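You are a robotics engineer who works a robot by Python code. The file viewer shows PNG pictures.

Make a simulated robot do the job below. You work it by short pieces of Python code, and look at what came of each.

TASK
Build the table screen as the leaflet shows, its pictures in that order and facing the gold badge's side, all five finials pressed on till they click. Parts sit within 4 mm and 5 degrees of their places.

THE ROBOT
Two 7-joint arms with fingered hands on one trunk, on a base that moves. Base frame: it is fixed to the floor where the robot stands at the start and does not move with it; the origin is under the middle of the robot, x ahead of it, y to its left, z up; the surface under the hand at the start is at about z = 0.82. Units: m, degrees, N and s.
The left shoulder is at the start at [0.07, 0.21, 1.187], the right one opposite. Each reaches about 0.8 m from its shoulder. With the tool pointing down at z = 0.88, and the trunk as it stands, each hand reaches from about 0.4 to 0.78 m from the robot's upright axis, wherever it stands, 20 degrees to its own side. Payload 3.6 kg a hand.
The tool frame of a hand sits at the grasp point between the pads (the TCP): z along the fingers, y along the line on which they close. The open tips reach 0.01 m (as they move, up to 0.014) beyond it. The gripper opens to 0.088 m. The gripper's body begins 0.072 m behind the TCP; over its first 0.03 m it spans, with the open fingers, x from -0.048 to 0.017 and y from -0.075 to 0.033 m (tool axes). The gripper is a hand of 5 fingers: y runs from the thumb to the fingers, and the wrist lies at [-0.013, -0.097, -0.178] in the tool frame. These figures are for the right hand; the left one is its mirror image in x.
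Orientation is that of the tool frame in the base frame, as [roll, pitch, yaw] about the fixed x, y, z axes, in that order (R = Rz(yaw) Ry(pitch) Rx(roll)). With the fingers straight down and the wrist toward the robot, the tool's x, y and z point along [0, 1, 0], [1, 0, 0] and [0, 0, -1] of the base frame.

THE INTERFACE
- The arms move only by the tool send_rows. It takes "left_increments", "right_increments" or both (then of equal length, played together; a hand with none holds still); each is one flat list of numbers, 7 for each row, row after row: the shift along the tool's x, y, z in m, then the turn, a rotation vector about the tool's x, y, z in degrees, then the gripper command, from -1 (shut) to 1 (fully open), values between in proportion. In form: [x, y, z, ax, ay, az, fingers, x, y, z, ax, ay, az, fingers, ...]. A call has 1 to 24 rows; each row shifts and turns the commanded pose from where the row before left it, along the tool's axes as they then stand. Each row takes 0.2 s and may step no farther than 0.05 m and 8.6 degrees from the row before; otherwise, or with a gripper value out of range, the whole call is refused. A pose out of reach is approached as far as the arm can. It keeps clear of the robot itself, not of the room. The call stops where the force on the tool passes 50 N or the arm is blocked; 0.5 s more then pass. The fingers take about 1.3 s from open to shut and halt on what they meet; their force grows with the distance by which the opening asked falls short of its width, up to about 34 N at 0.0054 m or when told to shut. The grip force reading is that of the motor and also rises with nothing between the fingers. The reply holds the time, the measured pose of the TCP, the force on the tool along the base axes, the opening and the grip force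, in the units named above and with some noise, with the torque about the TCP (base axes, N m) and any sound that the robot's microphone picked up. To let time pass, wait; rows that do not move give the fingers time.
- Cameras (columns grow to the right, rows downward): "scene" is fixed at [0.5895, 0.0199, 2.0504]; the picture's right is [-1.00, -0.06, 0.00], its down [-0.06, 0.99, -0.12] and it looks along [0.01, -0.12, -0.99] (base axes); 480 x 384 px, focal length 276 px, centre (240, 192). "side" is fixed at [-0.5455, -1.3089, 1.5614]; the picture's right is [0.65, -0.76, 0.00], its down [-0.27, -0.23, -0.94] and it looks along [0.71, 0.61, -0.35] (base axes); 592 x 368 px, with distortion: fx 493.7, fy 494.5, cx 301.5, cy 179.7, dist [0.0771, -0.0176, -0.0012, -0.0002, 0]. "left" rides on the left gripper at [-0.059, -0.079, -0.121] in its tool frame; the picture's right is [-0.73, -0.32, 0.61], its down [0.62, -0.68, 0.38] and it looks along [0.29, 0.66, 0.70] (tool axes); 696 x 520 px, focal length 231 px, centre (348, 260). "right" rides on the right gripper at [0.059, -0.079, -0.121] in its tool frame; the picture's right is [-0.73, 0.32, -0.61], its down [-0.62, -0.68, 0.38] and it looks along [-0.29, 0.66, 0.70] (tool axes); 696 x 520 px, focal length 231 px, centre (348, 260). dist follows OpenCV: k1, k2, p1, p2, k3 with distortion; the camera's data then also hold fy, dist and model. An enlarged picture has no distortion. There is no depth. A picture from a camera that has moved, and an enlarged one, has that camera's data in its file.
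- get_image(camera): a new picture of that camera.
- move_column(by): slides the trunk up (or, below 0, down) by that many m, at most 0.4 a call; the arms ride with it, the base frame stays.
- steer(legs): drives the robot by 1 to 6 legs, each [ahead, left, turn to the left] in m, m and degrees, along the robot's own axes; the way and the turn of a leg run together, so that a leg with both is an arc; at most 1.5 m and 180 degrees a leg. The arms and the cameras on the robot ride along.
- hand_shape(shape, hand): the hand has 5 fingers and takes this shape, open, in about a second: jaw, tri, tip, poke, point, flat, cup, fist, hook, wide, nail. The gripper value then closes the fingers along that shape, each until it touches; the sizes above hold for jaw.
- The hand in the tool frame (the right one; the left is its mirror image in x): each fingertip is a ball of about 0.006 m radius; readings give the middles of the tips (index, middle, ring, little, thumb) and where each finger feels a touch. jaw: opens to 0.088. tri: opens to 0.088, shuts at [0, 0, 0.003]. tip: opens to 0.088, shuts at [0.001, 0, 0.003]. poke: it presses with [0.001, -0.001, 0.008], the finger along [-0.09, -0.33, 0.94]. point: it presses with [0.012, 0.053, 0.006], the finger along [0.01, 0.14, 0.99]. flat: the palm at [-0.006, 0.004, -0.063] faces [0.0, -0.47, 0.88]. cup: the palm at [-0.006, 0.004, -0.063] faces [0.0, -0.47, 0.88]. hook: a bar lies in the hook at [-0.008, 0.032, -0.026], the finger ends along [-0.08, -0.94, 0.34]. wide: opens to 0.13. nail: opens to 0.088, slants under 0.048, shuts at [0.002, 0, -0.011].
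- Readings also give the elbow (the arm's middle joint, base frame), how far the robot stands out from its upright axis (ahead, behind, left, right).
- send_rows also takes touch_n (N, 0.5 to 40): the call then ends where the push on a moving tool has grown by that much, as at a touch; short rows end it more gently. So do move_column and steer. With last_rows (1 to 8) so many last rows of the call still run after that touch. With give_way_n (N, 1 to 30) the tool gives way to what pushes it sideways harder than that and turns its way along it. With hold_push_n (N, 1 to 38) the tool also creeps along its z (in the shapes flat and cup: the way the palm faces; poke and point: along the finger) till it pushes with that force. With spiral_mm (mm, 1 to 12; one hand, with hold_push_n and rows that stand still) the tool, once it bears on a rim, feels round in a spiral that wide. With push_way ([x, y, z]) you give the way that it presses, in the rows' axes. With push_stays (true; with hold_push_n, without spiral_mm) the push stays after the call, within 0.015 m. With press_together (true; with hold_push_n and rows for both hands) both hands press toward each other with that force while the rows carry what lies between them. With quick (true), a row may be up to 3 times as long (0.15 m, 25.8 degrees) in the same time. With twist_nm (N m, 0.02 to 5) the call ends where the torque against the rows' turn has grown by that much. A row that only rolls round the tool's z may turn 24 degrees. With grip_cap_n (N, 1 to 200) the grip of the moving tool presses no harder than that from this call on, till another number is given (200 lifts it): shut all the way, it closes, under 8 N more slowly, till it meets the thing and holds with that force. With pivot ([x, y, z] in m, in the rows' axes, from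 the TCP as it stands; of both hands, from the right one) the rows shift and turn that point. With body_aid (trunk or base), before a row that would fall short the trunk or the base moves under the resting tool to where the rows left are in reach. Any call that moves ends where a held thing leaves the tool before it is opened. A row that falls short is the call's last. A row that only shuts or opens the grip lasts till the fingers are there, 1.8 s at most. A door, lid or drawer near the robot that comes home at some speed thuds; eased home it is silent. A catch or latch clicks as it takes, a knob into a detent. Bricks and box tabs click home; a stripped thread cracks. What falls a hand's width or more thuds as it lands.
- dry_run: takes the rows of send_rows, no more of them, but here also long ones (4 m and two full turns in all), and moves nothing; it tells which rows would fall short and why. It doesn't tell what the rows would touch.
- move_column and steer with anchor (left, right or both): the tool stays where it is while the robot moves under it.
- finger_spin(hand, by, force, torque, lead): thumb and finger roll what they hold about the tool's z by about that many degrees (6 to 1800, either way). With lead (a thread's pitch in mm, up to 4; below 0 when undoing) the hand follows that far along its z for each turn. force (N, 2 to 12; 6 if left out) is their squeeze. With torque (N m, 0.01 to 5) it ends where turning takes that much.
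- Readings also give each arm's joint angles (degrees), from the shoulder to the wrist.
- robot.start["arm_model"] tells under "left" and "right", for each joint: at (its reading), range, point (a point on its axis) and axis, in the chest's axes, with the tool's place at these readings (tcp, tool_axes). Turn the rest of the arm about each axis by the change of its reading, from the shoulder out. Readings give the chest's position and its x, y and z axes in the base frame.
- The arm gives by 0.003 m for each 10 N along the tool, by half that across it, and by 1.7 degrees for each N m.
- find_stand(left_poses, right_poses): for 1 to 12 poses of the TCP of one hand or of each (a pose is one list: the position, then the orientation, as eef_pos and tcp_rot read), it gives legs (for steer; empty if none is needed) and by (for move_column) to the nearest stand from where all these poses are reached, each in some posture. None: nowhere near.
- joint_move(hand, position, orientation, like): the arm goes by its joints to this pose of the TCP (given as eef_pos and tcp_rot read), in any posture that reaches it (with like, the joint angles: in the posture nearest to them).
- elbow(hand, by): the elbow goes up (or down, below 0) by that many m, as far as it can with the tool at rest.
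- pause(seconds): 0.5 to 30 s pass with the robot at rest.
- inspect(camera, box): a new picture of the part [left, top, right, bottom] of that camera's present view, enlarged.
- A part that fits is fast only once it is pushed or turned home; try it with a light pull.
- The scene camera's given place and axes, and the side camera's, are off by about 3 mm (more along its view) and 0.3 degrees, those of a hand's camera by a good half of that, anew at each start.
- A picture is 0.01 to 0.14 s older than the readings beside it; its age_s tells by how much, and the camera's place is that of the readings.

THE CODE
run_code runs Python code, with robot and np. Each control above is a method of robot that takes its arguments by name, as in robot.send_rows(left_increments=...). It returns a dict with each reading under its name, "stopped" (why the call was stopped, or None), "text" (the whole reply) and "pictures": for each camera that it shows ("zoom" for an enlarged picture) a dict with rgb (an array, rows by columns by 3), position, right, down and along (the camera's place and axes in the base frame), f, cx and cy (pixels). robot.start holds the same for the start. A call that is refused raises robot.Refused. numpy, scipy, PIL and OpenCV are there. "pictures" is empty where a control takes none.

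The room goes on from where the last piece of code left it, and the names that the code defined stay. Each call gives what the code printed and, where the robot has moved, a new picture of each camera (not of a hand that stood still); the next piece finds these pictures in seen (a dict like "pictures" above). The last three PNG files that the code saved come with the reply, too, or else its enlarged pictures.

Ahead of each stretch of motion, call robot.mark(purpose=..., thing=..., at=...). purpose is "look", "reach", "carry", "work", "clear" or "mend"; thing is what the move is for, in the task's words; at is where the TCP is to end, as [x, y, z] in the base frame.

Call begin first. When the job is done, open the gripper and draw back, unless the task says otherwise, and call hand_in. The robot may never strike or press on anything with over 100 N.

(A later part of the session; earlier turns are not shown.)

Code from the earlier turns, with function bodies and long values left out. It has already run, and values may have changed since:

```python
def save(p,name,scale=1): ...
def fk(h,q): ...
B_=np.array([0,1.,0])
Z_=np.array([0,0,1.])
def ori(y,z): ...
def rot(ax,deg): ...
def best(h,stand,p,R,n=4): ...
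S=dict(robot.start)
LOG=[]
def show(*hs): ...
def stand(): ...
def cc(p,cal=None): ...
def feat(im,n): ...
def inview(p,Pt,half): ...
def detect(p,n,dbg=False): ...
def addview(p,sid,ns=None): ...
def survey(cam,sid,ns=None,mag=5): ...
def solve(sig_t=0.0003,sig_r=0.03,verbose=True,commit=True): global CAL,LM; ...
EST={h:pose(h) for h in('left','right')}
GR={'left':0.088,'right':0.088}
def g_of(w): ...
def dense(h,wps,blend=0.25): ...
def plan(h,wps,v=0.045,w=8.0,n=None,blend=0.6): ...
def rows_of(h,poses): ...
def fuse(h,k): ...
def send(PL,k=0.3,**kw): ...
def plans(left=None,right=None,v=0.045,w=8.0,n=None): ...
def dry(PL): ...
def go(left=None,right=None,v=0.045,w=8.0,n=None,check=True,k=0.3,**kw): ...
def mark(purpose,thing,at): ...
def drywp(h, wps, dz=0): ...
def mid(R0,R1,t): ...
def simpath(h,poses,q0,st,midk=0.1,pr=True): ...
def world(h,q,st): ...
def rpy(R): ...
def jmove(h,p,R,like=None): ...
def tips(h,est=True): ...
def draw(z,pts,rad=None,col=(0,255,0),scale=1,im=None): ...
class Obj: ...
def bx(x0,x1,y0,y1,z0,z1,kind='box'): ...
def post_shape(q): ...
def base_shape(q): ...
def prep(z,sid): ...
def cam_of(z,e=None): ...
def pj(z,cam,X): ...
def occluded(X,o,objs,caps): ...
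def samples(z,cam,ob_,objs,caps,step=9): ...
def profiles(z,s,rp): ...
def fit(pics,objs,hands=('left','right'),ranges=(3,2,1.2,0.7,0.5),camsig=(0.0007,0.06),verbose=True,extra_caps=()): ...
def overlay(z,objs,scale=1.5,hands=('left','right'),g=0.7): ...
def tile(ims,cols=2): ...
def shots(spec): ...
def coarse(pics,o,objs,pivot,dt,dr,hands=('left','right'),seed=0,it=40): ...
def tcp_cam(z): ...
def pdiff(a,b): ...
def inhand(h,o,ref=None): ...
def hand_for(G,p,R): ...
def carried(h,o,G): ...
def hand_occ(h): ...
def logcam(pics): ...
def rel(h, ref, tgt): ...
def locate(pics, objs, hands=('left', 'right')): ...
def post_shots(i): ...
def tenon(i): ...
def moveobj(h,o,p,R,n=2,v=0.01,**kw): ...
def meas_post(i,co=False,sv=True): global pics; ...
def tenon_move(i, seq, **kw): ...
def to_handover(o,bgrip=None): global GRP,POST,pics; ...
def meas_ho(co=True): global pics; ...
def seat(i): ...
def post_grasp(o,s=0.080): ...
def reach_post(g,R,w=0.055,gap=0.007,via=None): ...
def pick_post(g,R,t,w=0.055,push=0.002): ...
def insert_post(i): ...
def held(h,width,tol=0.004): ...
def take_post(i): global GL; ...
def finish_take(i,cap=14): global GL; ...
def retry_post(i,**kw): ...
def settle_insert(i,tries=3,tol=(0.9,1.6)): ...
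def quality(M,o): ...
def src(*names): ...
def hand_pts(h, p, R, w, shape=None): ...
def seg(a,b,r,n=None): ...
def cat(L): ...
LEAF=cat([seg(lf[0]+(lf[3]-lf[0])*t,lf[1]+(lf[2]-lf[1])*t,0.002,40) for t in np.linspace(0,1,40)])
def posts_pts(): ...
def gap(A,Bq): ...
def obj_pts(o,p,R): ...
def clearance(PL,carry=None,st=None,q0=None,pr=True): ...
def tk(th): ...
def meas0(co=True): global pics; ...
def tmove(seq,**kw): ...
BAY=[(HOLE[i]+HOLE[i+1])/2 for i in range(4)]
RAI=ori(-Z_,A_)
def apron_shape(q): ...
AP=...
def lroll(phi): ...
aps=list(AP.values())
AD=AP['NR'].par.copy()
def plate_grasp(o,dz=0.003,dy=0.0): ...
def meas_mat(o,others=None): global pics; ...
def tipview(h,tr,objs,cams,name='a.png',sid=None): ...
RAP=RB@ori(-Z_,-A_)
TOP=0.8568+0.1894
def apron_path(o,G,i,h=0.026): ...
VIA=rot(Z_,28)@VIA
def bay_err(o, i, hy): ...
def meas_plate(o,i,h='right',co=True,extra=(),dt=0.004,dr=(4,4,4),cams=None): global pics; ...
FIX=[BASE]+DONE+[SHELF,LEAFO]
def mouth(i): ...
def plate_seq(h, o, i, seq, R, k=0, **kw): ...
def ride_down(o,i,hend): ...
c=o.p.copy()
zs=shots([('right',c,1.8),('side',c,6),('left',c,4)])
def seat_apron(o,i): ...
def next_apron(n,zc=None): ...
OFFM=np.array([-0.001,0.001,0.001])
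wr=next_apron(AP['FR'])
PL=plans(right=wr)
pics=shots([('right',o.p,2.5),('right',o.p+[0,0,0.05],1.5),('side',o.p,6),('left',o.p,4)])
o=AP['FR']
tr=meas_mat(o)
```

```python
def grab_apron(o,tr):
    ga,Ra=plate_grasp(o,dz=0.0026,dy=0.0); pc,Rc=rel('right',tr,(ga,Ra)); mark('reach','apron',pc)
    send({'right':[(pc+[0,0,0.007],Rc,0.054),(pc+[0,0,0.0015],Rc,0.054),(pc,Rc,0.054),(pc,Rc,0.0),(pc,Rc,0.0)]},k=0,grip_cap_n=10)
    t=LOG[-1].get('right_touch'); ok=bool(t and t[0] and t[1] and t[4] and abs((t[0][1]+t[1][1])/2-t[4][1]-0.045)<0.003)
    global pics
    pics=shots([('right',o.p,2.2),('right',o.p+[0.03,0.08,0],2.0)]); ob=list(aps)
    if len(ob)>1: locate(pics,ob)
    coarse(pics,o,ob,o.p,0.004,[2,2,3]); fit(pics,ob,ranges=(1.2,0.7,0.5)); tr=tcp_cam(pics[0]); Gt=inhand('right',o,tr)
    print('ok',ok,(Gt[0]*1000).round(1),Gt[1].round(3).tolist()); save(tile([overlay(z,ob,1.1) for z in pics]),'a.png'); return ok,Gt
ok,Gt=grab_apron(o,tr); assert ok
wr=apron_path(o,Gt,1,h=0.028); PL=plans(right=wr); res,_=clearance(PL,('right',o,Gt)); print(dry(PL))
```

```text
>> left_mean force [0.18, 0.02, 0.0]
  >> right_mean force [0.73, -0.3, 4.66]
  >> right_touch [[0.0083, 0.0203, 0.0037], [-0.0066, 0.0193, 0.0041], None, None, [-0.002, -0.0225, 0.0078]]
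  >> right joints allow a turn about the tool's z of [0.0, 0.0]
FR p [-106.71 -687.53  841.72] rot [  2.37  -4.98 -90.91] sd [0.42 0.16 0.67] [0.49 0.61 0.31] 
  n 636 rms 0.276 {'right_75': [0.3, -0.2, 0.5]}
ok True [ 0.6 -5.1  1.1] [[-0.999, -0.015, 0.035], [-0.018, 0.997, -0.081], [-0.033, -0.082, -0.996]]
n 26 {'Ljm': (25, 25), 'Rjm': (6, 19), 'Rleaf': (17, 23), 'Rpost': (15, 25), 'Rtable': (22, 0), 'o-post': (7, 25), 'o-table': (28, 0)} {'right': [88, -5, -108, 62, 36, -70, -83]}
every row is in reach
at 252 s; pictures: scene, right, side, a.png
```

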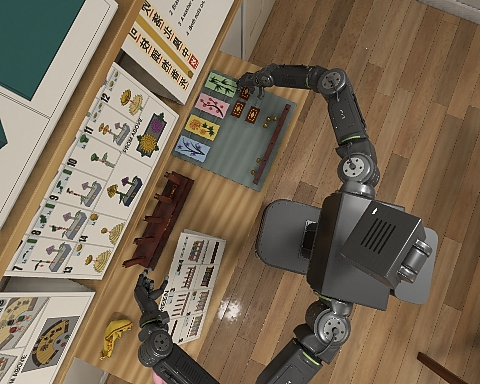

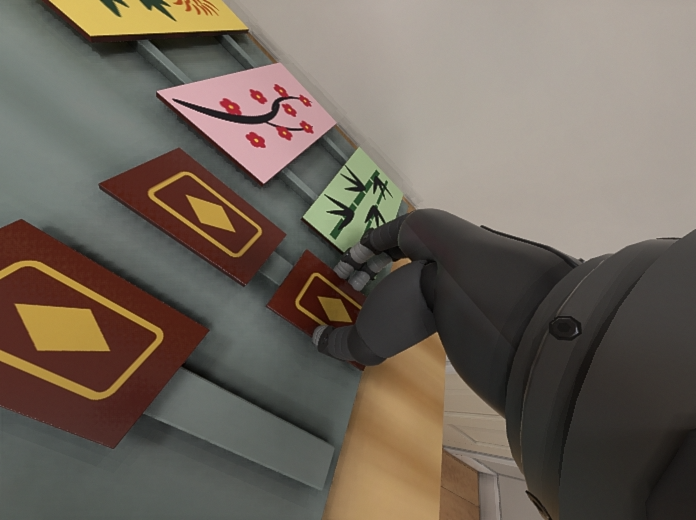

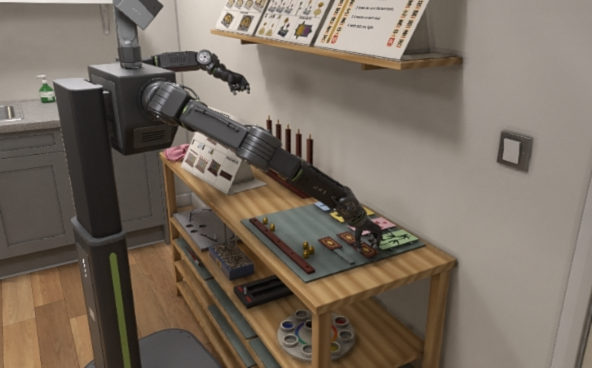

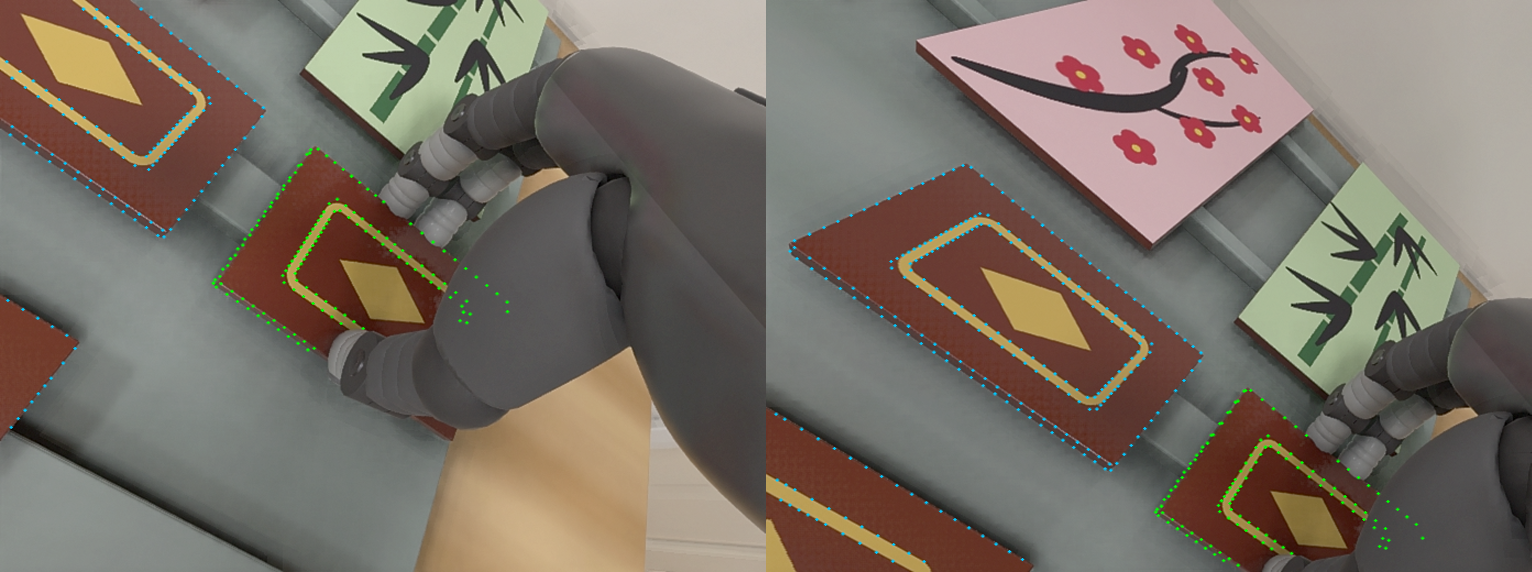

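```python
show('right'); print(S['right_fingertips']); print(tr, pdiff(tcp_cam(pics[0]),EST['right']))
tipview('right',tcp_cam(pics[0]),[o],[('right',4),('side',6),('scene',6)],sid=pics[0]['sid'])
```

```text
right p [-0.1019 -0.6877  0.8445] y [ 1.     0.002 -0.   ] z [-0.     0.003 -1.   ] w 0.0344 gf 9.6 F [ 2.5 -1.   5.7] q [ 51  71 -89  59 113 -17 -18] el [-0.43 -0.65  1.2 ]
[[0.008, 0.0242, 0.0021], [-0.0076, 0.0236, 0.0028], [-0.0211, -0.0062, -0.0521], [-0.0298, -0.0056, -0.0577], [0.0003, -0.023, 0.0018]]
(array([-0.1036, -0.688 ,  0.8527]), array([[-0.0023,  1.    ,  0.0035],
       [ 1.    ,  0.0023, -0.0027],
       [-0.0027,  0.0035, -1.    ]])) (array([ 2.73, -0.41,  1.28]), array([ 0.2 , -0.14, -0.13]))
at 252 s; pictures: a.png
```

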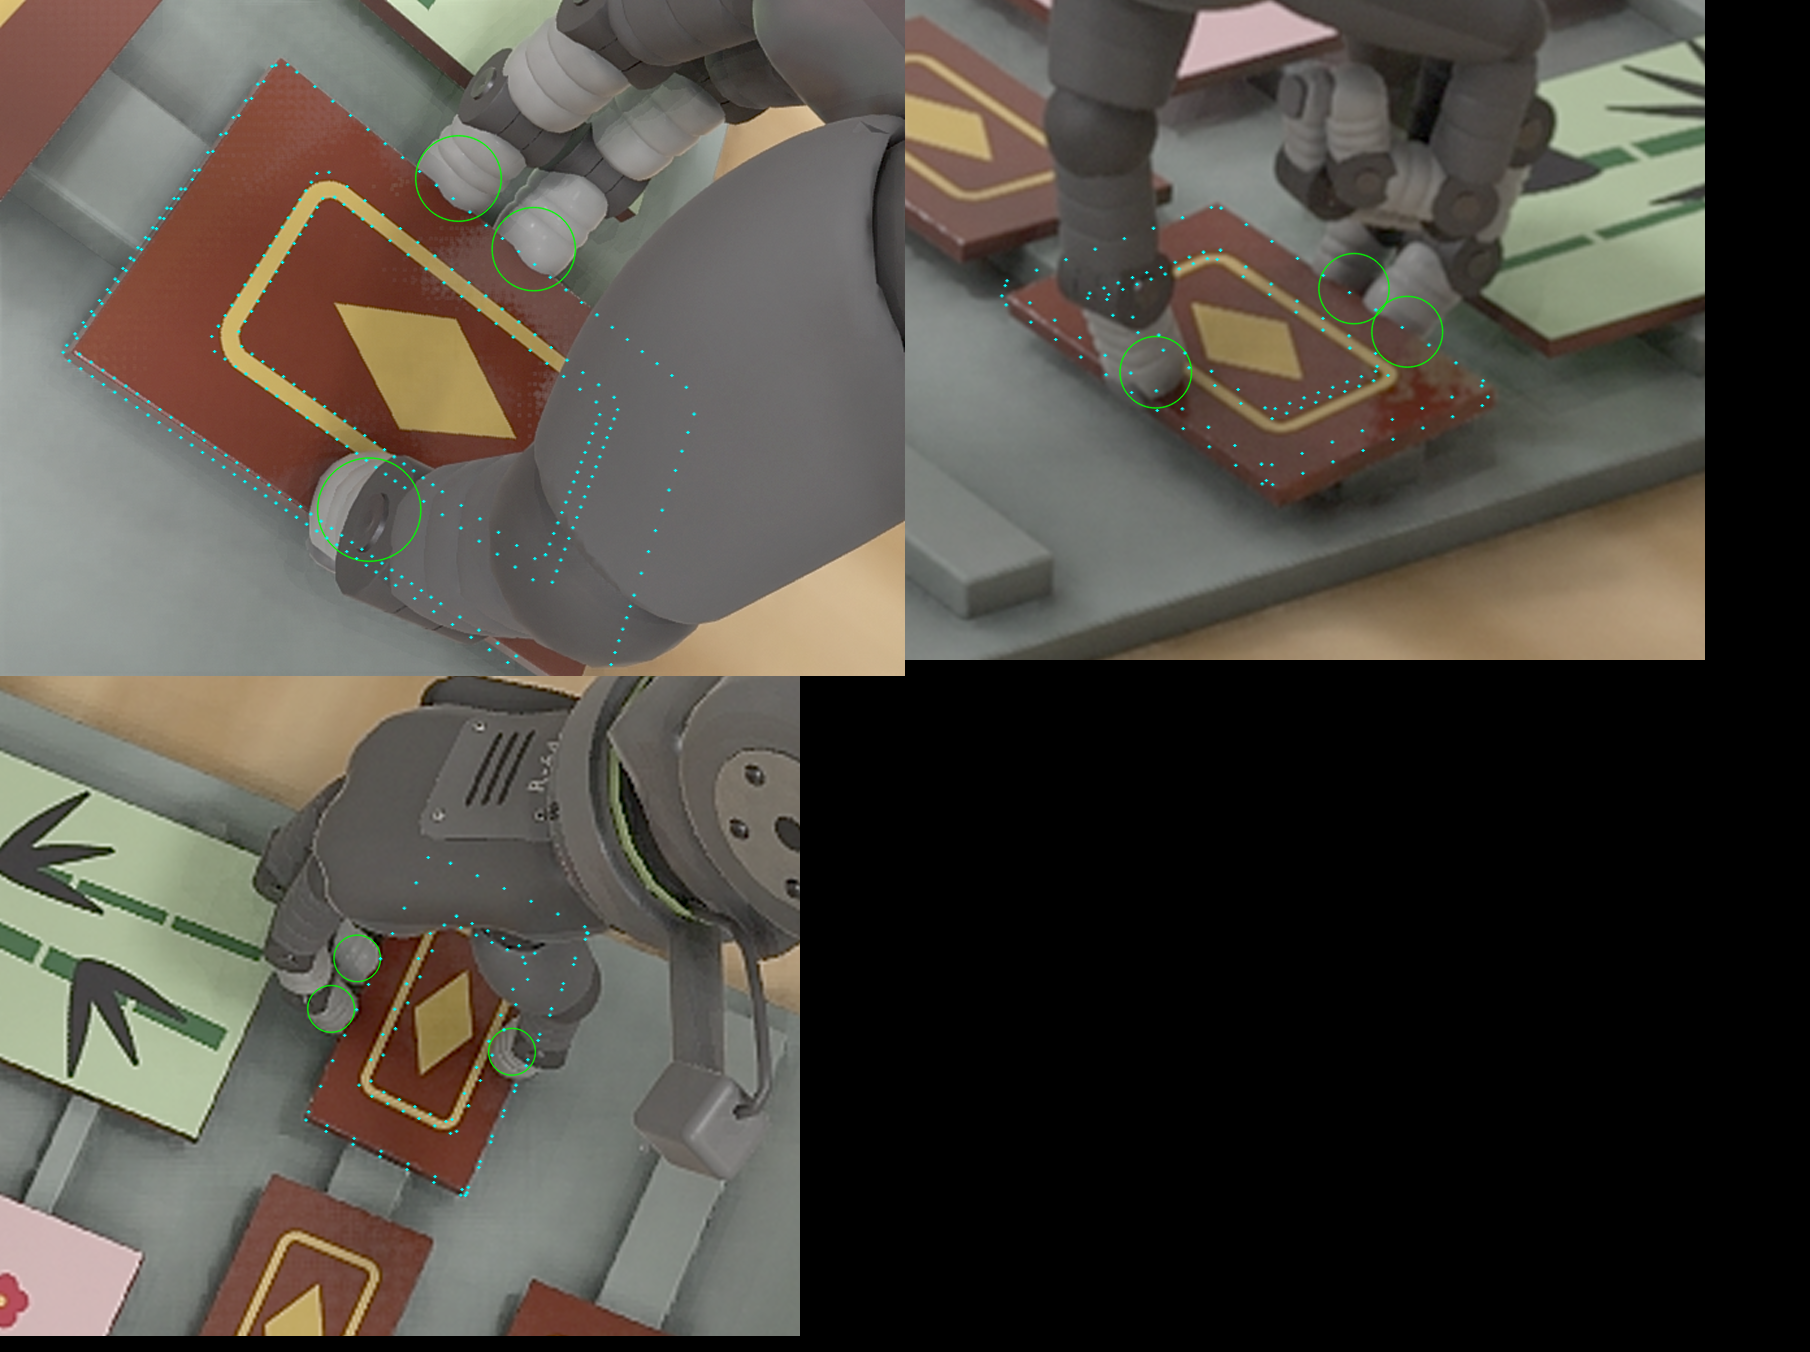

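```python
p,R=EST['right']; mark('mend','apron',p)
send({'right':[(p+[-0.002,0,0.003],R,0.045),(p+[-0.003,0,0.003],R,0.062),(p+[-0.003,0,0.003],R,0.062)]},k=0); show('right')
o.p=np.array([-0.107,-0.6878,0.8373]); o.R=AP['FL'].R.copy()
def meas_mat(o,co=False):
    global pics
    others=[x for x in aps if x is not o]
    pics=shots([('right',o.p,2.2),('right',o.p+[0.03,0.08,0],2.0),('side',o.p+[0,0.03,0],6),('scene',o.p,6)])
    for x in others: x.st=None
    o.st=0.002;o.sr=1.0
    if others: locate(pics,[o]+others)
    if co: coarse(pics,o,[o]+others,o.p,[0.005,0.003,0.001],[1,1,3])
    fit(pics,[o]+others,ranges=(2,1.2,0.7,0.5),camsig=(0.0012,0.08)); tr=tcp_cam(pics[0]); G=inhand('right',o,tr)
    X=(tr[0]+np.array(S['right_fingertips'])[[0,1,4]]@tr[1].T-o.p)@o.R
    print('in tool',(G[0]*1000).round(1),'off',pdiff(tr,EST['right']),'\n tips in plate',(X*1000).round(1).tolist())
    save(tile([overlay(z,[o]+others,1.1) for z in pics]),'b.png'); return tr
tr=meas_mat(o,True)
```

```text
>> right joints allow a turn about the tool's z of [0.0, 0.0]
right p [-0.1069 -0.6871  0.8445] y [ 1.     0.002 -0.   ] z [-0.     0.007 -1.   ] w 0.0604 gf 0.1 F [-0.4  0.3 -0.2] q [ 51  72 -89  60 112 -16 -17] el [-0.44 -0.65  1.19]
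FR p [-109.81 -688.42  837.44] rot [ -0.42   0.27 -90.9 ] sd [0.08 0.05 0.08] [0.13 0.16 0.11] 
  n 1236 rms 0.294 {'right_77': [-0.1, 0.7, 1.3], 'scene': [0.5, 1.1, 1.4], 'side': [-1.0, -1.2, -0.4]}
in tool [-0.1 -4.5  5.4] off (array([ 2.04, -0.61, -1.66]), array([ 0.19, -0.05, -0.06])) 
 tips in plate [[-8.0, 41.8, 2.7], [6.4, 41.2, 1.6], [-0.1, -32.5, 2.8]]
at 253 s; pictures: scene, right, side, b.png
```

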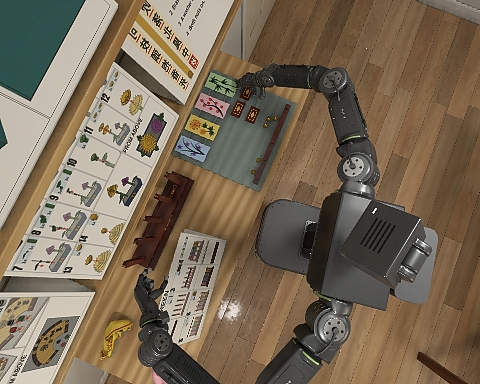

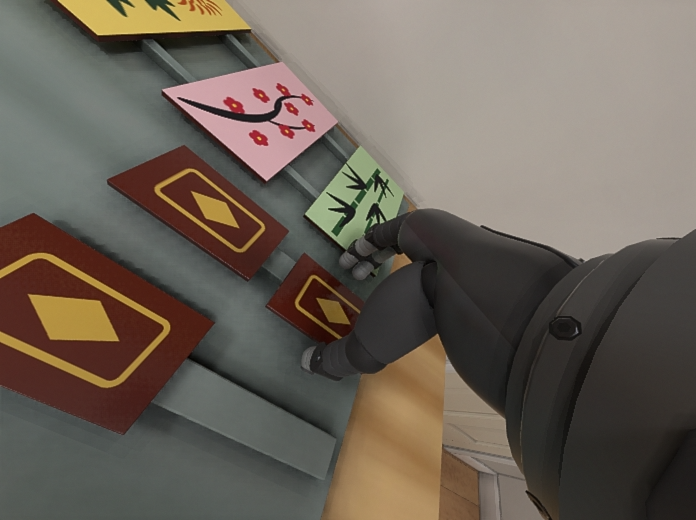

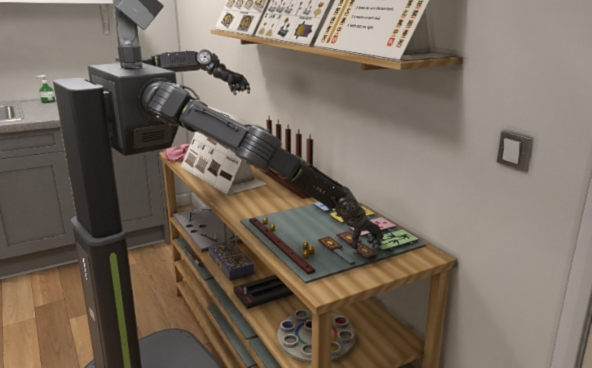

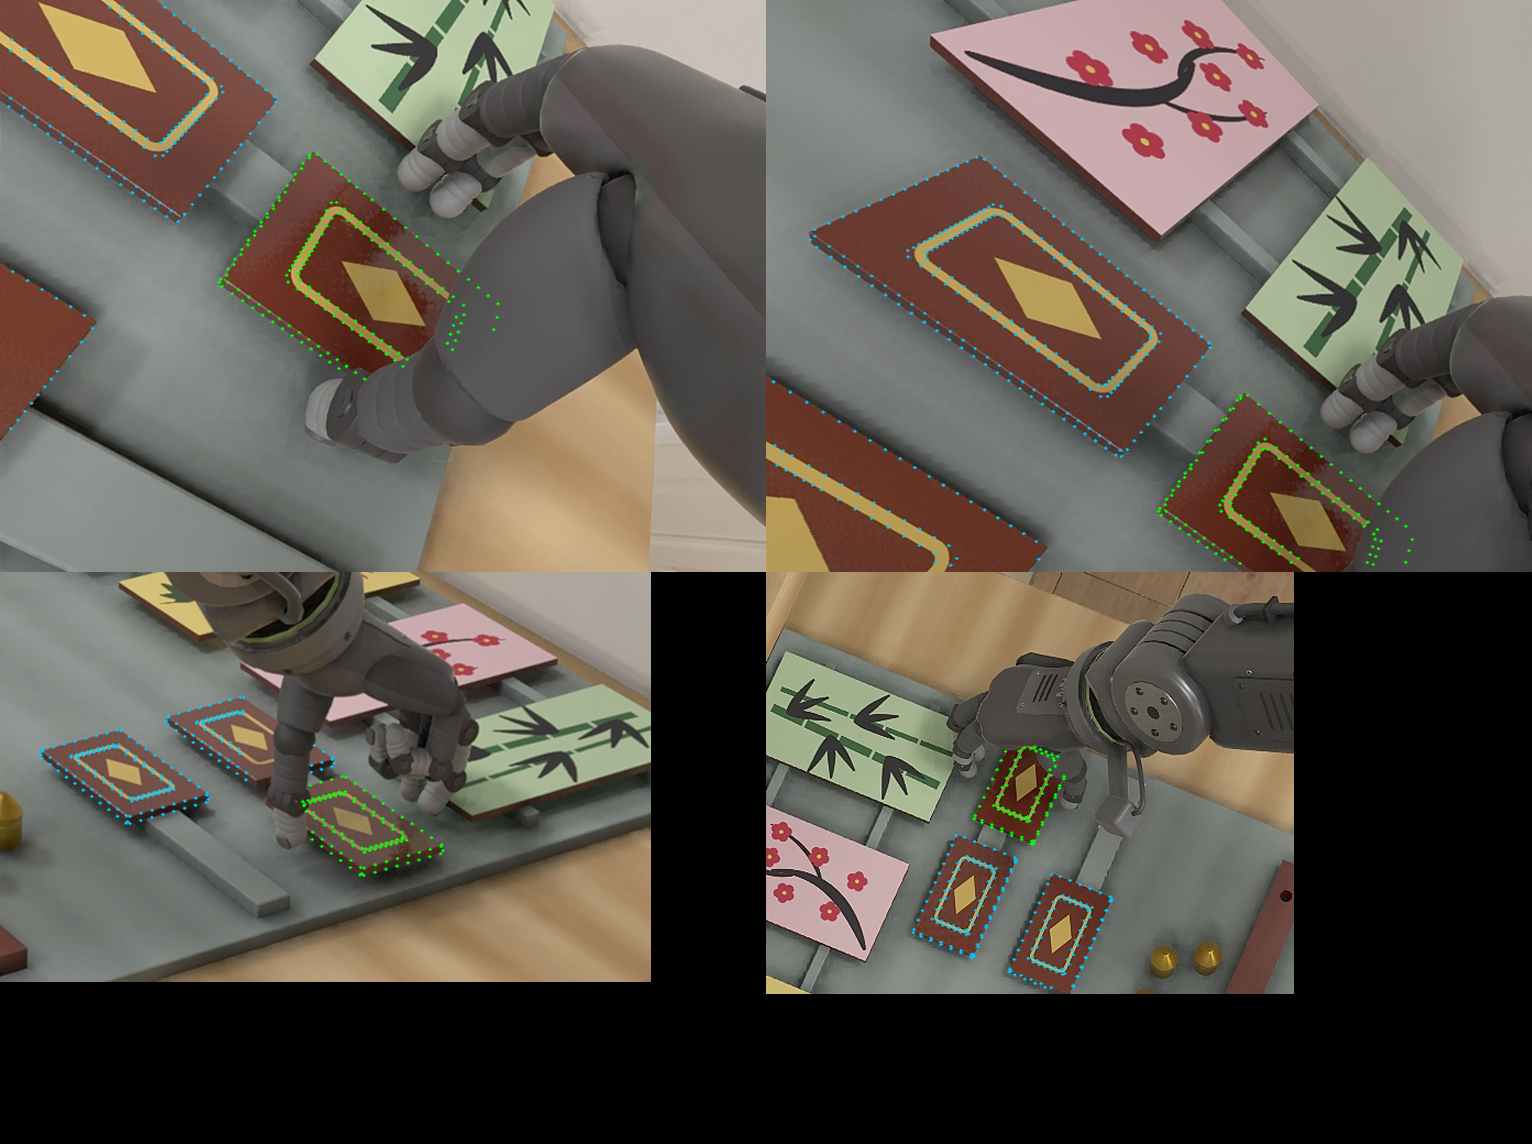

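```python
def plate_grasp(o,dz=0.0018,dy=0.0,tilt=2.5):
    y=o.R[:,1].copy(); y[2]=0; R=ori(y,-Z_); R=R@rot([1,0,0],-tilt); assert R[2,1]>=-1e-6; return o.p+[0,0,dz]+R[:,1]*dy,R
ga,Ra=plate_grasp(o); pc,Rc=rel('right',tr,(ga,Ra))
send({'right':[(pc+[0,0,0.002],Rc,0.058),(pc,Rc,0.054),(pc,Rc,0.054)]},k=0); show('right'); tr=meas_mat(o)
```

```text
>> right joints allow a turn about the tool's z of [0.0, 0.0]
right p [-0.1109 -0.6884  0.841 ] y [ 0.999 -0.015  0.042] z [ 0.042 -0.006 -0.999] w 0.0536 gf 0.1 F [ 0.4 -0.4 -0.7] q [ 51  73 -92  63 109 -11 -12] el [-0.44 -0.65  1.2 ]
FR p [-109.83 -688.44  837.45] rot [ -0.34   0.08 -90.92] sd [0.08 0.06 0.08] [0.13 0.15 0.12] 
  n 1235 rms 0.288 {'right_78': [-0.3, 1.0, 1.1], 'scene': [0.5, 1.0, 1.2], 'side': [-0.9, -1.1, -0.4]}
in tool [1.1 0.2 2.5] off (array([ 1.71, -1.72, -0.96]), array([-0.13, -0.03, -0.19])) 
 tips in plate [[-6.3, 33.4, 1.1], [8.8, 33.0, 1.2], [1.1, -32.6, -1.9]]
at 254 s; pictures: scene, right, side, b.png
```

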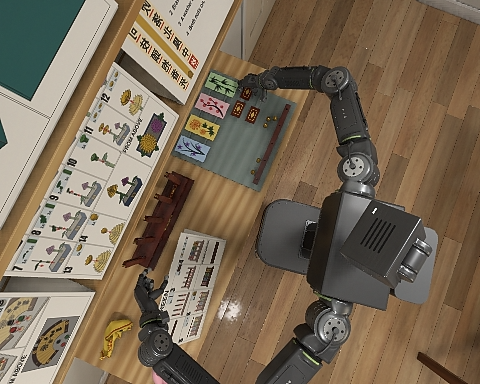

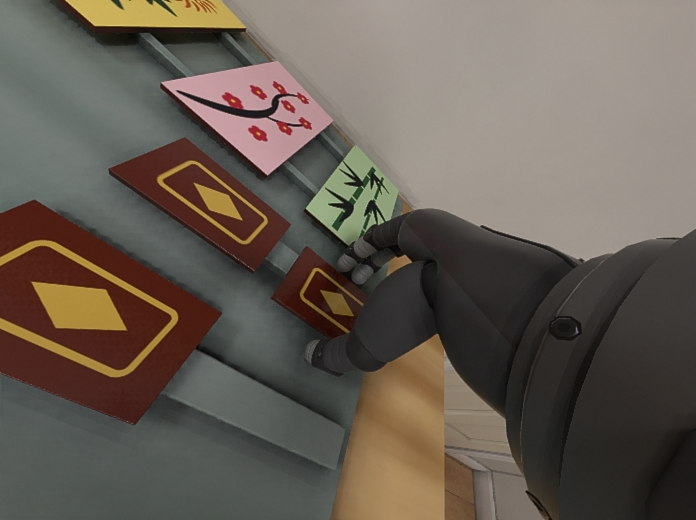

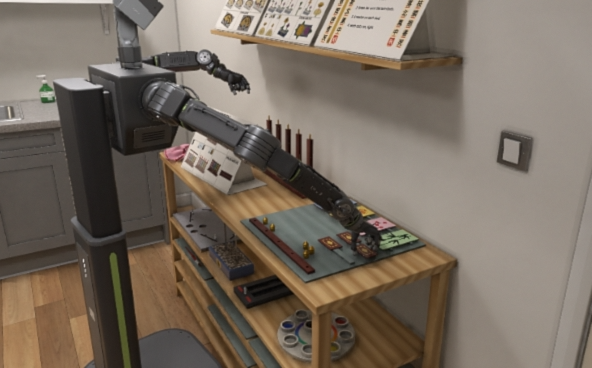

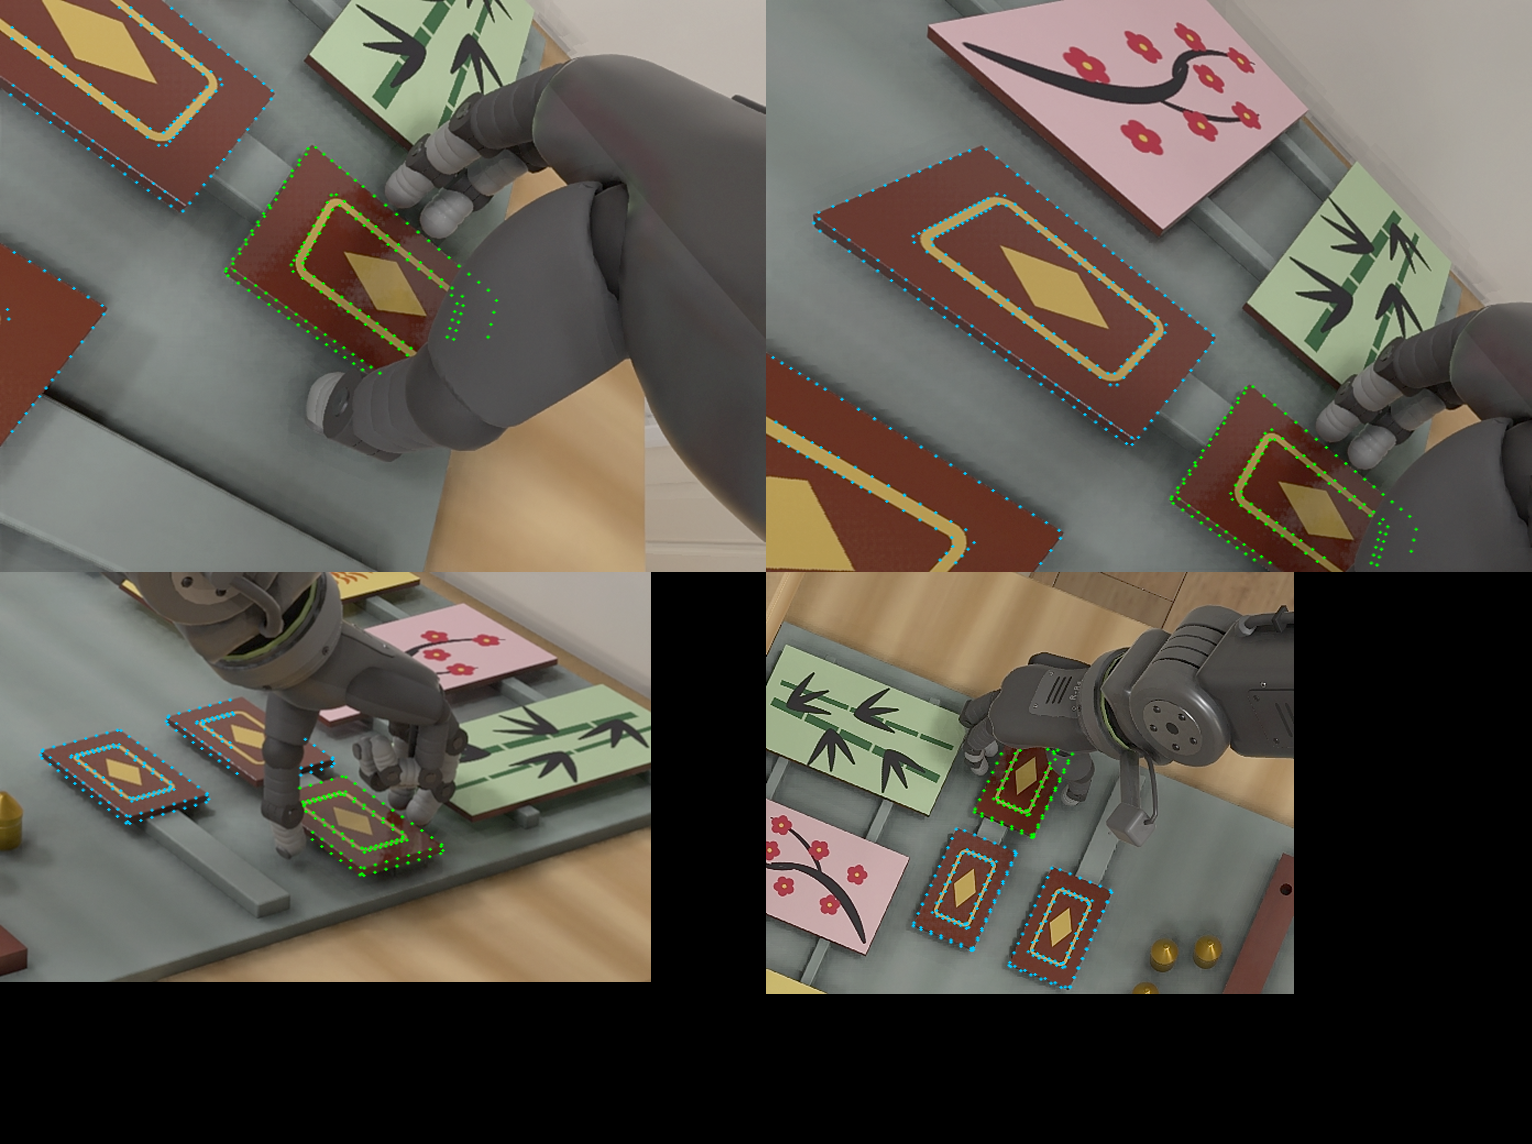

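```python
def close_plate(o,shift=(0,0,0),cap=7.5,W=0.045):
    global pics
    p,R=EST['right']; p=p+np.array(shift)
    send({'right':[(p,R,GR['right']),(p,R,0.0),(p,R,0.0)]},k=0,grip_cap_n=cap); show('right')
    t=LOG[-1].get('right_touch'); ok=bool(t and t[0] and t[1] and t[4] and abs((t[0][1]+t[1][1])/2-t[4][1]-W)<0.002 and max(t[0][2],t[1][2],t[4][2])<0.0058)
    pics=shots([('right',o.p,2.2),('right',o.p+[0.03,0.08,0],2.0),('side',o.p+[0,0.03,0],6),('scene',o.p,6)]); ob=list(aps)
    if len(ob)>1: locate(pics,ob)
    coarse(pics,o,ob,o.p,0.004,[3,4,3]); fit(pics,ob,ranges=(1.2,0.7,0.5),camsig=(0.0012,0.08)); tr=tcp_cam(pics[0]); Gt=inhand('right',o,tr)
    print('ok',ok,(Gt[0]*1000).round(1),Gt[1].round(3).tolist(),S['right_fingertips']); save(tile([overlay(z,ob,1.1) for z in pics]),'a.png'); return ok,Gt
ok,Gt=close_plate(o,(0.0015,0,-0.0009))
```

```text
>> left_mean force [-0.18, -0.26, 0.46]
  >> right_mean force [0.24, -0.17, -0.01]
  >> right_touch [[0.0078, 0.0222, 0.0024], [-0.0076, 0.0226, 0.0031], None, None, [-0.0006, -0.0231, 0.0029]]
  >> right joints allow a turn about the tool's z of [0.0, 0.0]
right p [-0.1113 -0.6892  0.8414] y [ 0.999 -0.015  0.04 ] z [ 0.04  -0.008 -0.999] w 0.0388 gf 7.7 F [-0.6 -0.3 -0.1] q [ 51  73 -91  63 109 -11 -13] el [-0.44 -0.65  1.2 ]
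FR p [-110.59 -688.55  837.47] rot [  0.11  -0.37 -91.52] sd [0.08 0.06 0.09] [0.14 0.17 0.13] 
  n 1177 rms 0.288 {'right_79': [-0.3, 2.1, 0.9], 'scene': [0.5, 1.0, 1.3], 'side': [-0.9, -1.0, -0.5]}
ok True [ 0.5 -1.3  1.2] [[-1.0, -0.009, -0.003], [-0.009, 0.999, 0.037], [0.003, 0.037, -0.999]] [[0.0081, 0.0257, 0.0042], [-0.0079, 0.0255, 0.002], [-0.0205, -0.0059, -0.05], [-0.0294, -0.0068, -0.0553], [-0.0003, -0.0272, 0.0038]]
at 255 s; pictures: scene, right, side, a.png
```

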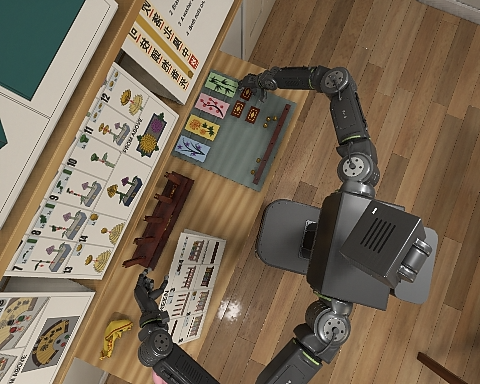

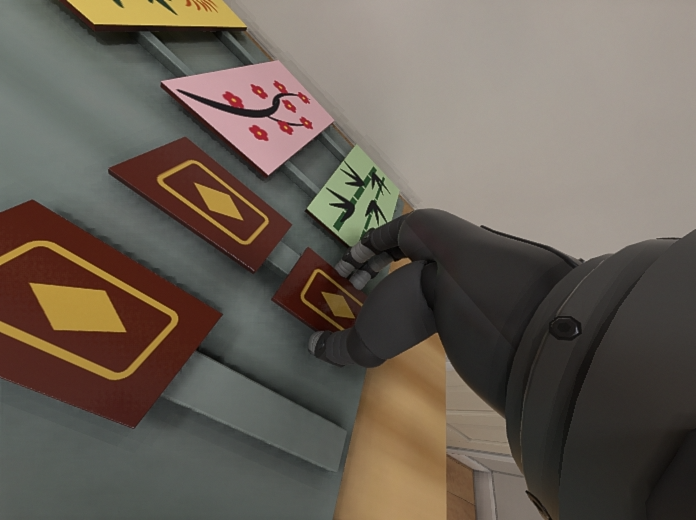

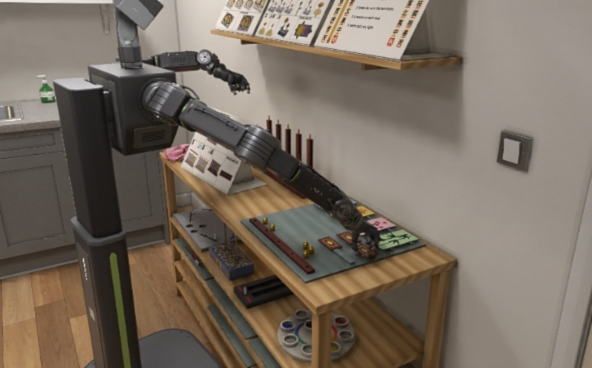

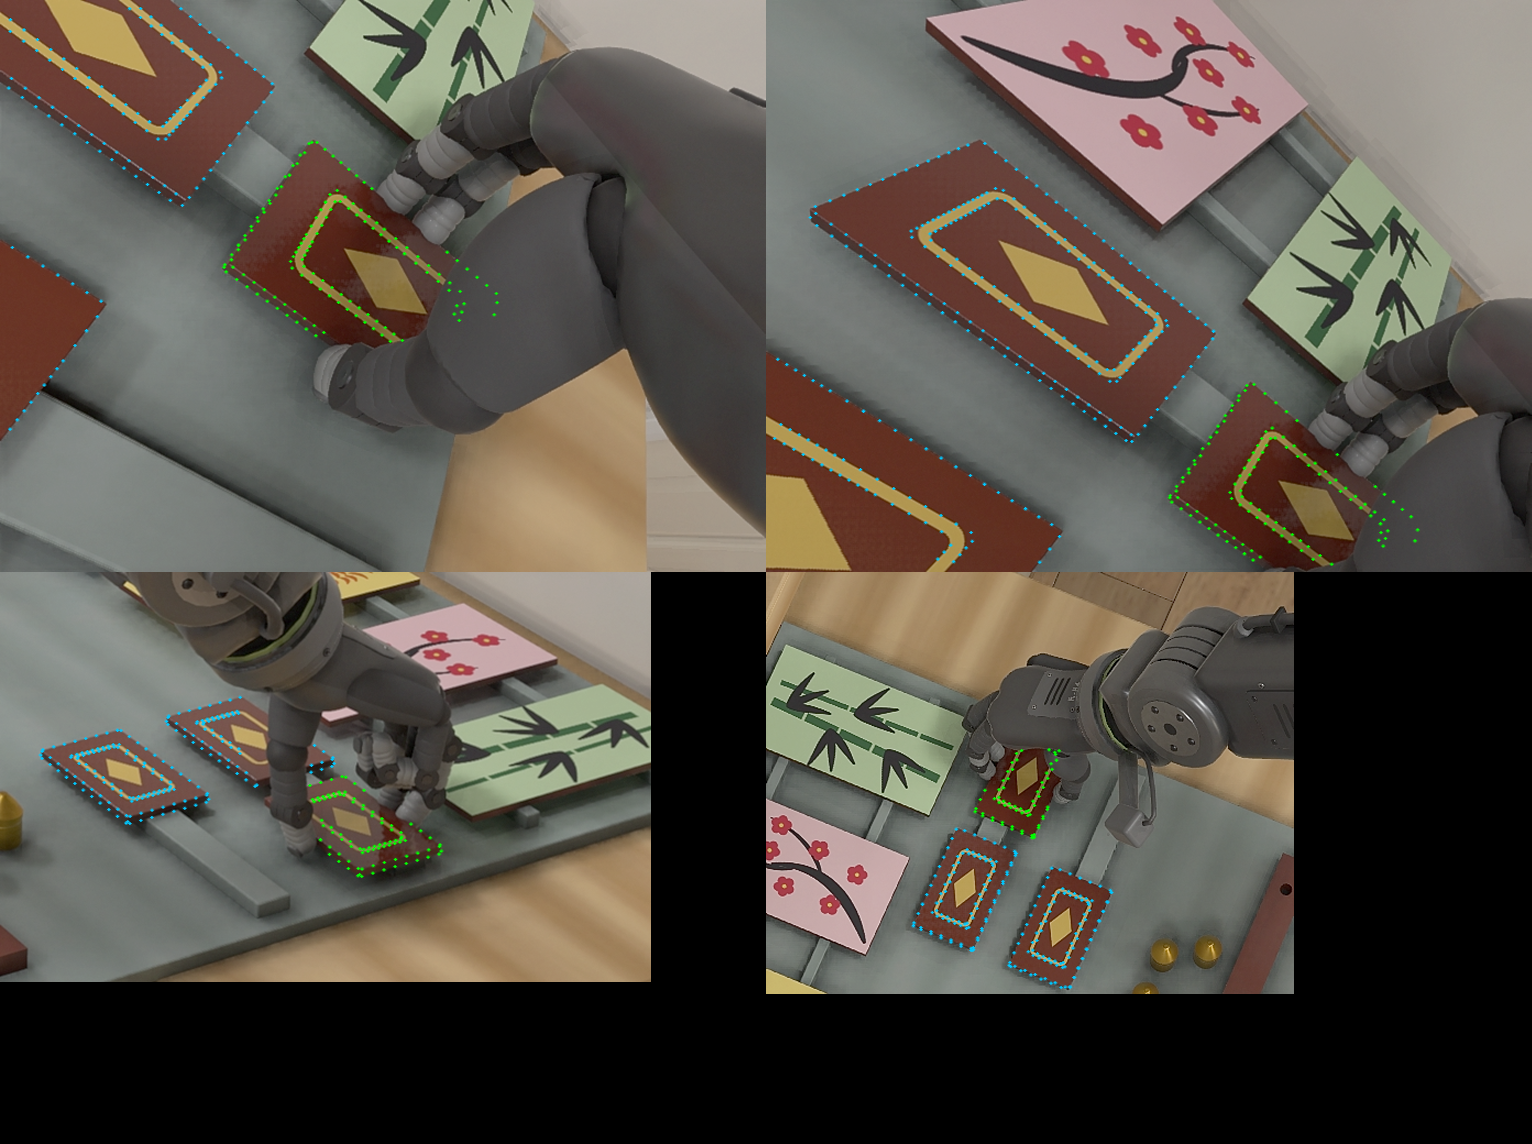

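```python
p_,R_,pts_,ax_=fk('right',S['right_joint angles']); print('J7 axis in tool',(ax_[6]@R_).round(3),((pts_[4:]-p_)@R_).round(3))
def apron_path(o,G,i,h=0.028):
    p0,R0=EST['right']; pr,Rr=hand_for(G,[BAY[i][0],BAY[i][1],TOP+h+AD[1]],RAP)
    w=[(p0+[0,0,0.035],R0),(p0+[0.005,0.04,0.09],mid(R0,VIA,0.2)),([-0.11,-0.40,1.04],VIA),([-0.055,min(pr[1]-0.05,-0.16),1.135],mid(VIA,Rr,0.8))]
    if pr[1]>0: w+=[([-0.03,-0.06,1.145],Rr)]
    return w+[(pr+[-0.012,-0.012,0.035],Rr),(pr,Rr)]
wr=apron_path(o,Gt,1); PL=plans(right=wr); res,q1=clearance(PL,('right',o,Gt)); print(dry(PL))
for hh in (0,-0.01,-0.02,-0.03,-0.04,-0.06):
    print(hh,[round(gap(hand_pts('right',*hand_for(Gt,mouth(i)+[0,0,AD[1]+hh],RAP),0.045),LEAF)*1000) for i in (1,2,3)])
```

```text
J7 axis in tool [-0.     0.602  0.799] [[-0.005 -0.243 -0.311]
 [-0.013 -0.097 -0.178]
 [-0.013 -0.064 -0.134]]
n 27 {'Ljm': (25, 26), 'Rjm': (9, 19), 'Rleaf': (40, 26), 'Rpost': (23, 26), 'Rtable': (20, 0), 'o-post': (7, 26), 'o-table': (29, 0)} {'right': [91, -4, -107, 63, 45, -68, -89]}
every row is in reach
0 [17, 16, 21]
-0.01 [8, 7, 14]
-0.02 [1, -1, 7]
-0.03 [-6, -9, -2]
-0.04 [-11, -16, -12]
-0.06 [-15, -30, -30]
at 255 s; pictures: scene, side
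```

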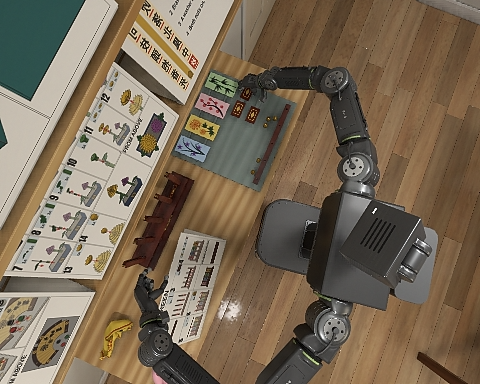

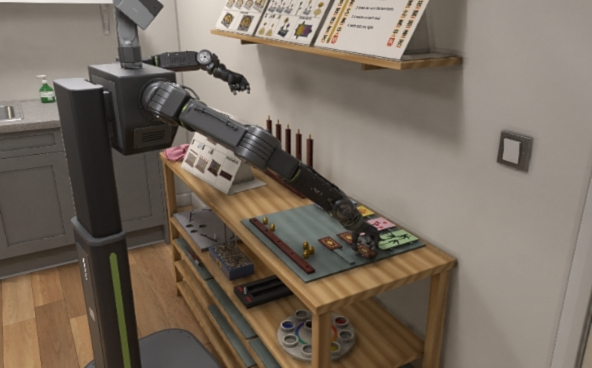

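```python
FT=np.array([0,0.032,0.003])
def ride_pose(i,zb,yaw,pitch,db=0.0):
    R=rot(Z_,yaw)@rot(B_,pitch)@RAI; tip=np.array([BAY[i][0]+0.0005,BAY[i][1]+db,zb-0.006]); return tip-R@FT,R
PS=posts_pts()
for i,st_,opts in [(1,stand(),[(15,0,-0.010),(18,0,-0.010),(15,10,-0.008),(20,10,-0.005)]),(2,(-0.70,-0.09,20,1.275),[(0,15,0),(0,25,0),(15,25,0),(15,35,0),(20,45,0)]),(3,(-0.70,-0.09,20,1.275),[(0,15,0),(0,25,0),(15,25,0),(15,35,0),(20,45,0)])]:
    for yaw,pitch,db in opts:
        row=[]
        for zb in (1.02,0.98,0.95,0.92,0.90):
            p,R=ride_pose(i,zb,yaw,pitch,db); hp=hand_pts('right',p,R,0.052); x=best('right',st_,p,R)
            row.append((round(gap(hp,LEAF)*1000),round(gap(hp,PS)*1000),round(-x[1]) if x[0]==0 else -round(x[0]*1000)))
        print(i,yaw,pitch,db,row)
```

```text
1 15 0 -0.01 [(34, 6, 21), (29, 6, 24), (22, 6, 27), (16, 6, 26), (14, 7, 25)]
1 18 0 -0.01 [(40, 6, 24), (37, 6, 26), (30, 6, 29), (25, 6, 28), (24, 6, 27)]
1 15 10 -0.008 [(42, 8, 22), (26, 8, 24), (14, 8, 26), (10, 8, 24), (9, 8, 22)]
1 20 10 -0.005 [(48, 10, 25), (35, 10, 28), (24, 10, 27), (20, 10, 26), (19, 10, 24)]
2 0 15 0 [(33, 13, 14), (1, 13, 15), (-28, 13, 17), (-52, 13, 19), (-43, 13, 21)]
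2 0 25 0 [(60, 11, 13), (32, 11, 15), (6, 11, 17), (-14, 11, 19), (-20, 11, 22)]
2 15 25 0 [(58, 16, 18), (30, 16, 20), (4, 16, 22), (-17, 16, 25), (-23, 16, 27)]
2 15 35 0 [(72, 16, 12), (62, 15, 15), (39, 15, 17), (21, 8, 20), (14, 2, 19)]
2 20 45 0 [(80, 15, -10), (89, 9, -15), (74, 9, -19), (58, -3, -24), (52, -18, -30)]
3 0 15 0 [(41, 13, 13), (4, 13, 5), (-23, 13, -9), (-40, 13, -19), (-33, 13, -26)]
3 0 25 0 [(69, 11, -14), (38, 11, -22), (14, 11, -28), (-3, 11, -36), (-8, 11, -42)]
3 15 25 0 [(66, 16, 16), (36, 16, -1), (11, 16, -9), (-7, 16, -21), (-11, 16, -29)]
3 15 35 0 [(84, 16, -29), (69, 15, -34), (48, 15, -37), (32, 7, -46), (26, 2, -50)]
3 20 45 0 [(92, 15, -57), (100, 9, -63), (83, 9, -59), (69, -3, -70), (63, -18, -78)]
at 255 s; pictures: none, as the robot has not moved
```

```python
GR['right']=0.0
mark('carry','apron',wr[-1][0]); go(right=wr); show('right'); carried('right',o,Gt); meas_plate(o,1)
e,t=bay_err(o,1,o.par[1])
if abs(e[:,:2]).max()<5:
    mark('work','apron',EST['right'][0]-[0,0,0.04])
    plate_seq('right',o,1,[24,15,7,2.8,2.8],RAP); meas_plate(o,1,dt=0.002,dr=(2,2,2))
```

```text
>> right_touch [[0.0064, 0.022, 0.0027], [-0.0073, 0.021, 0.0026], None, None, [0.0, -0.023, 0.0032]]
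  >> right joints allow a turn about the tool's z of [220.0, -60.0]
  >> right_touch [[0.0081, 0.0222, 0.0028], [-0.0074, 0.0221, 0.0033], None, None, [0.0005, -0.0226, 0.0027]]
  >> right joints allow a turn about the tool's z of [120.0, -40.0]
right p [-0.0025 -0.0443  1.0975] y [-0.038 -0.009 -0.999] z [ 0.999 -0.    -0.038] w 0.0399 gf 7.2 F [0.2 0.3 0. ] q [  96   -4 -114   66   51  -66  -84] el [-0.28 -0.29  1.29]
(array([ 0.002 ,  0.0015,  0.0019, -0.0373,  0.1247, -0.7253]), np.float64(-2788.6))
FR p [   0.58  -43.   1099.23] rot [-69.16 -68.5   69.18] sd [0.08 0.07 0.11] [0.13 0.15 0.12] 
  n 2904 rms 0.364 {'left_80': [-0.8, -1.0, 0.9], 'right_80': [0.1, 2.3, -0.1], 'scene': [-0.0, -0.2, -0.2], 'side': [-0.2, -0.4, -0.0]}
bay [[ 1.07  1.32 30.38]
 [ 1.91  1.25 30.29]] 0.5 [[0.0081, 0.0222, 0.0028], [-0.0074, 0.0221, 0.0033], None, None, [0.0005, -0.0226, 0.0027]]
  >> right_touch [[0.0087, 0.0223, 0.0032], [-0.0067, 0.0224, 0.0036], None, None, [0.0005, -0.0232, 0.0031]]
  >> right joints allow a turn about the tool's z of [100.0, -40.0]
(array([ 0.0004,  0.0008, -0.0006,  0.2298, -0.2866,  0.1222]), np.float64(-2606.6))
FR p [  -0.7   -43.68 1071.11] rot [-69.05 -69.09  69.31] sd [0.08 0.06 0.1 ] [0.14 0.14 0.13] 
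  n 2711 rms 0.354 {'left_81': [0.1, -0.5, 0.2], 'right_81': [0.2, 1.6, 0.1], 'scene': [-0.2, -0.1, -0.4], 'side': [-0.2, -0.3, -0.0]}
bay [[0.21 0.68 2.18]
 [0.43 0.61 2.25]] 0.24 [[0.0087, 0.0223, 0.0032], [-0.0067, 0.0224, 0.0036], None, None, [0.0005, -0.0232, 0.0031]]
at 264 s; pictures: scene, right, side, b.png
```

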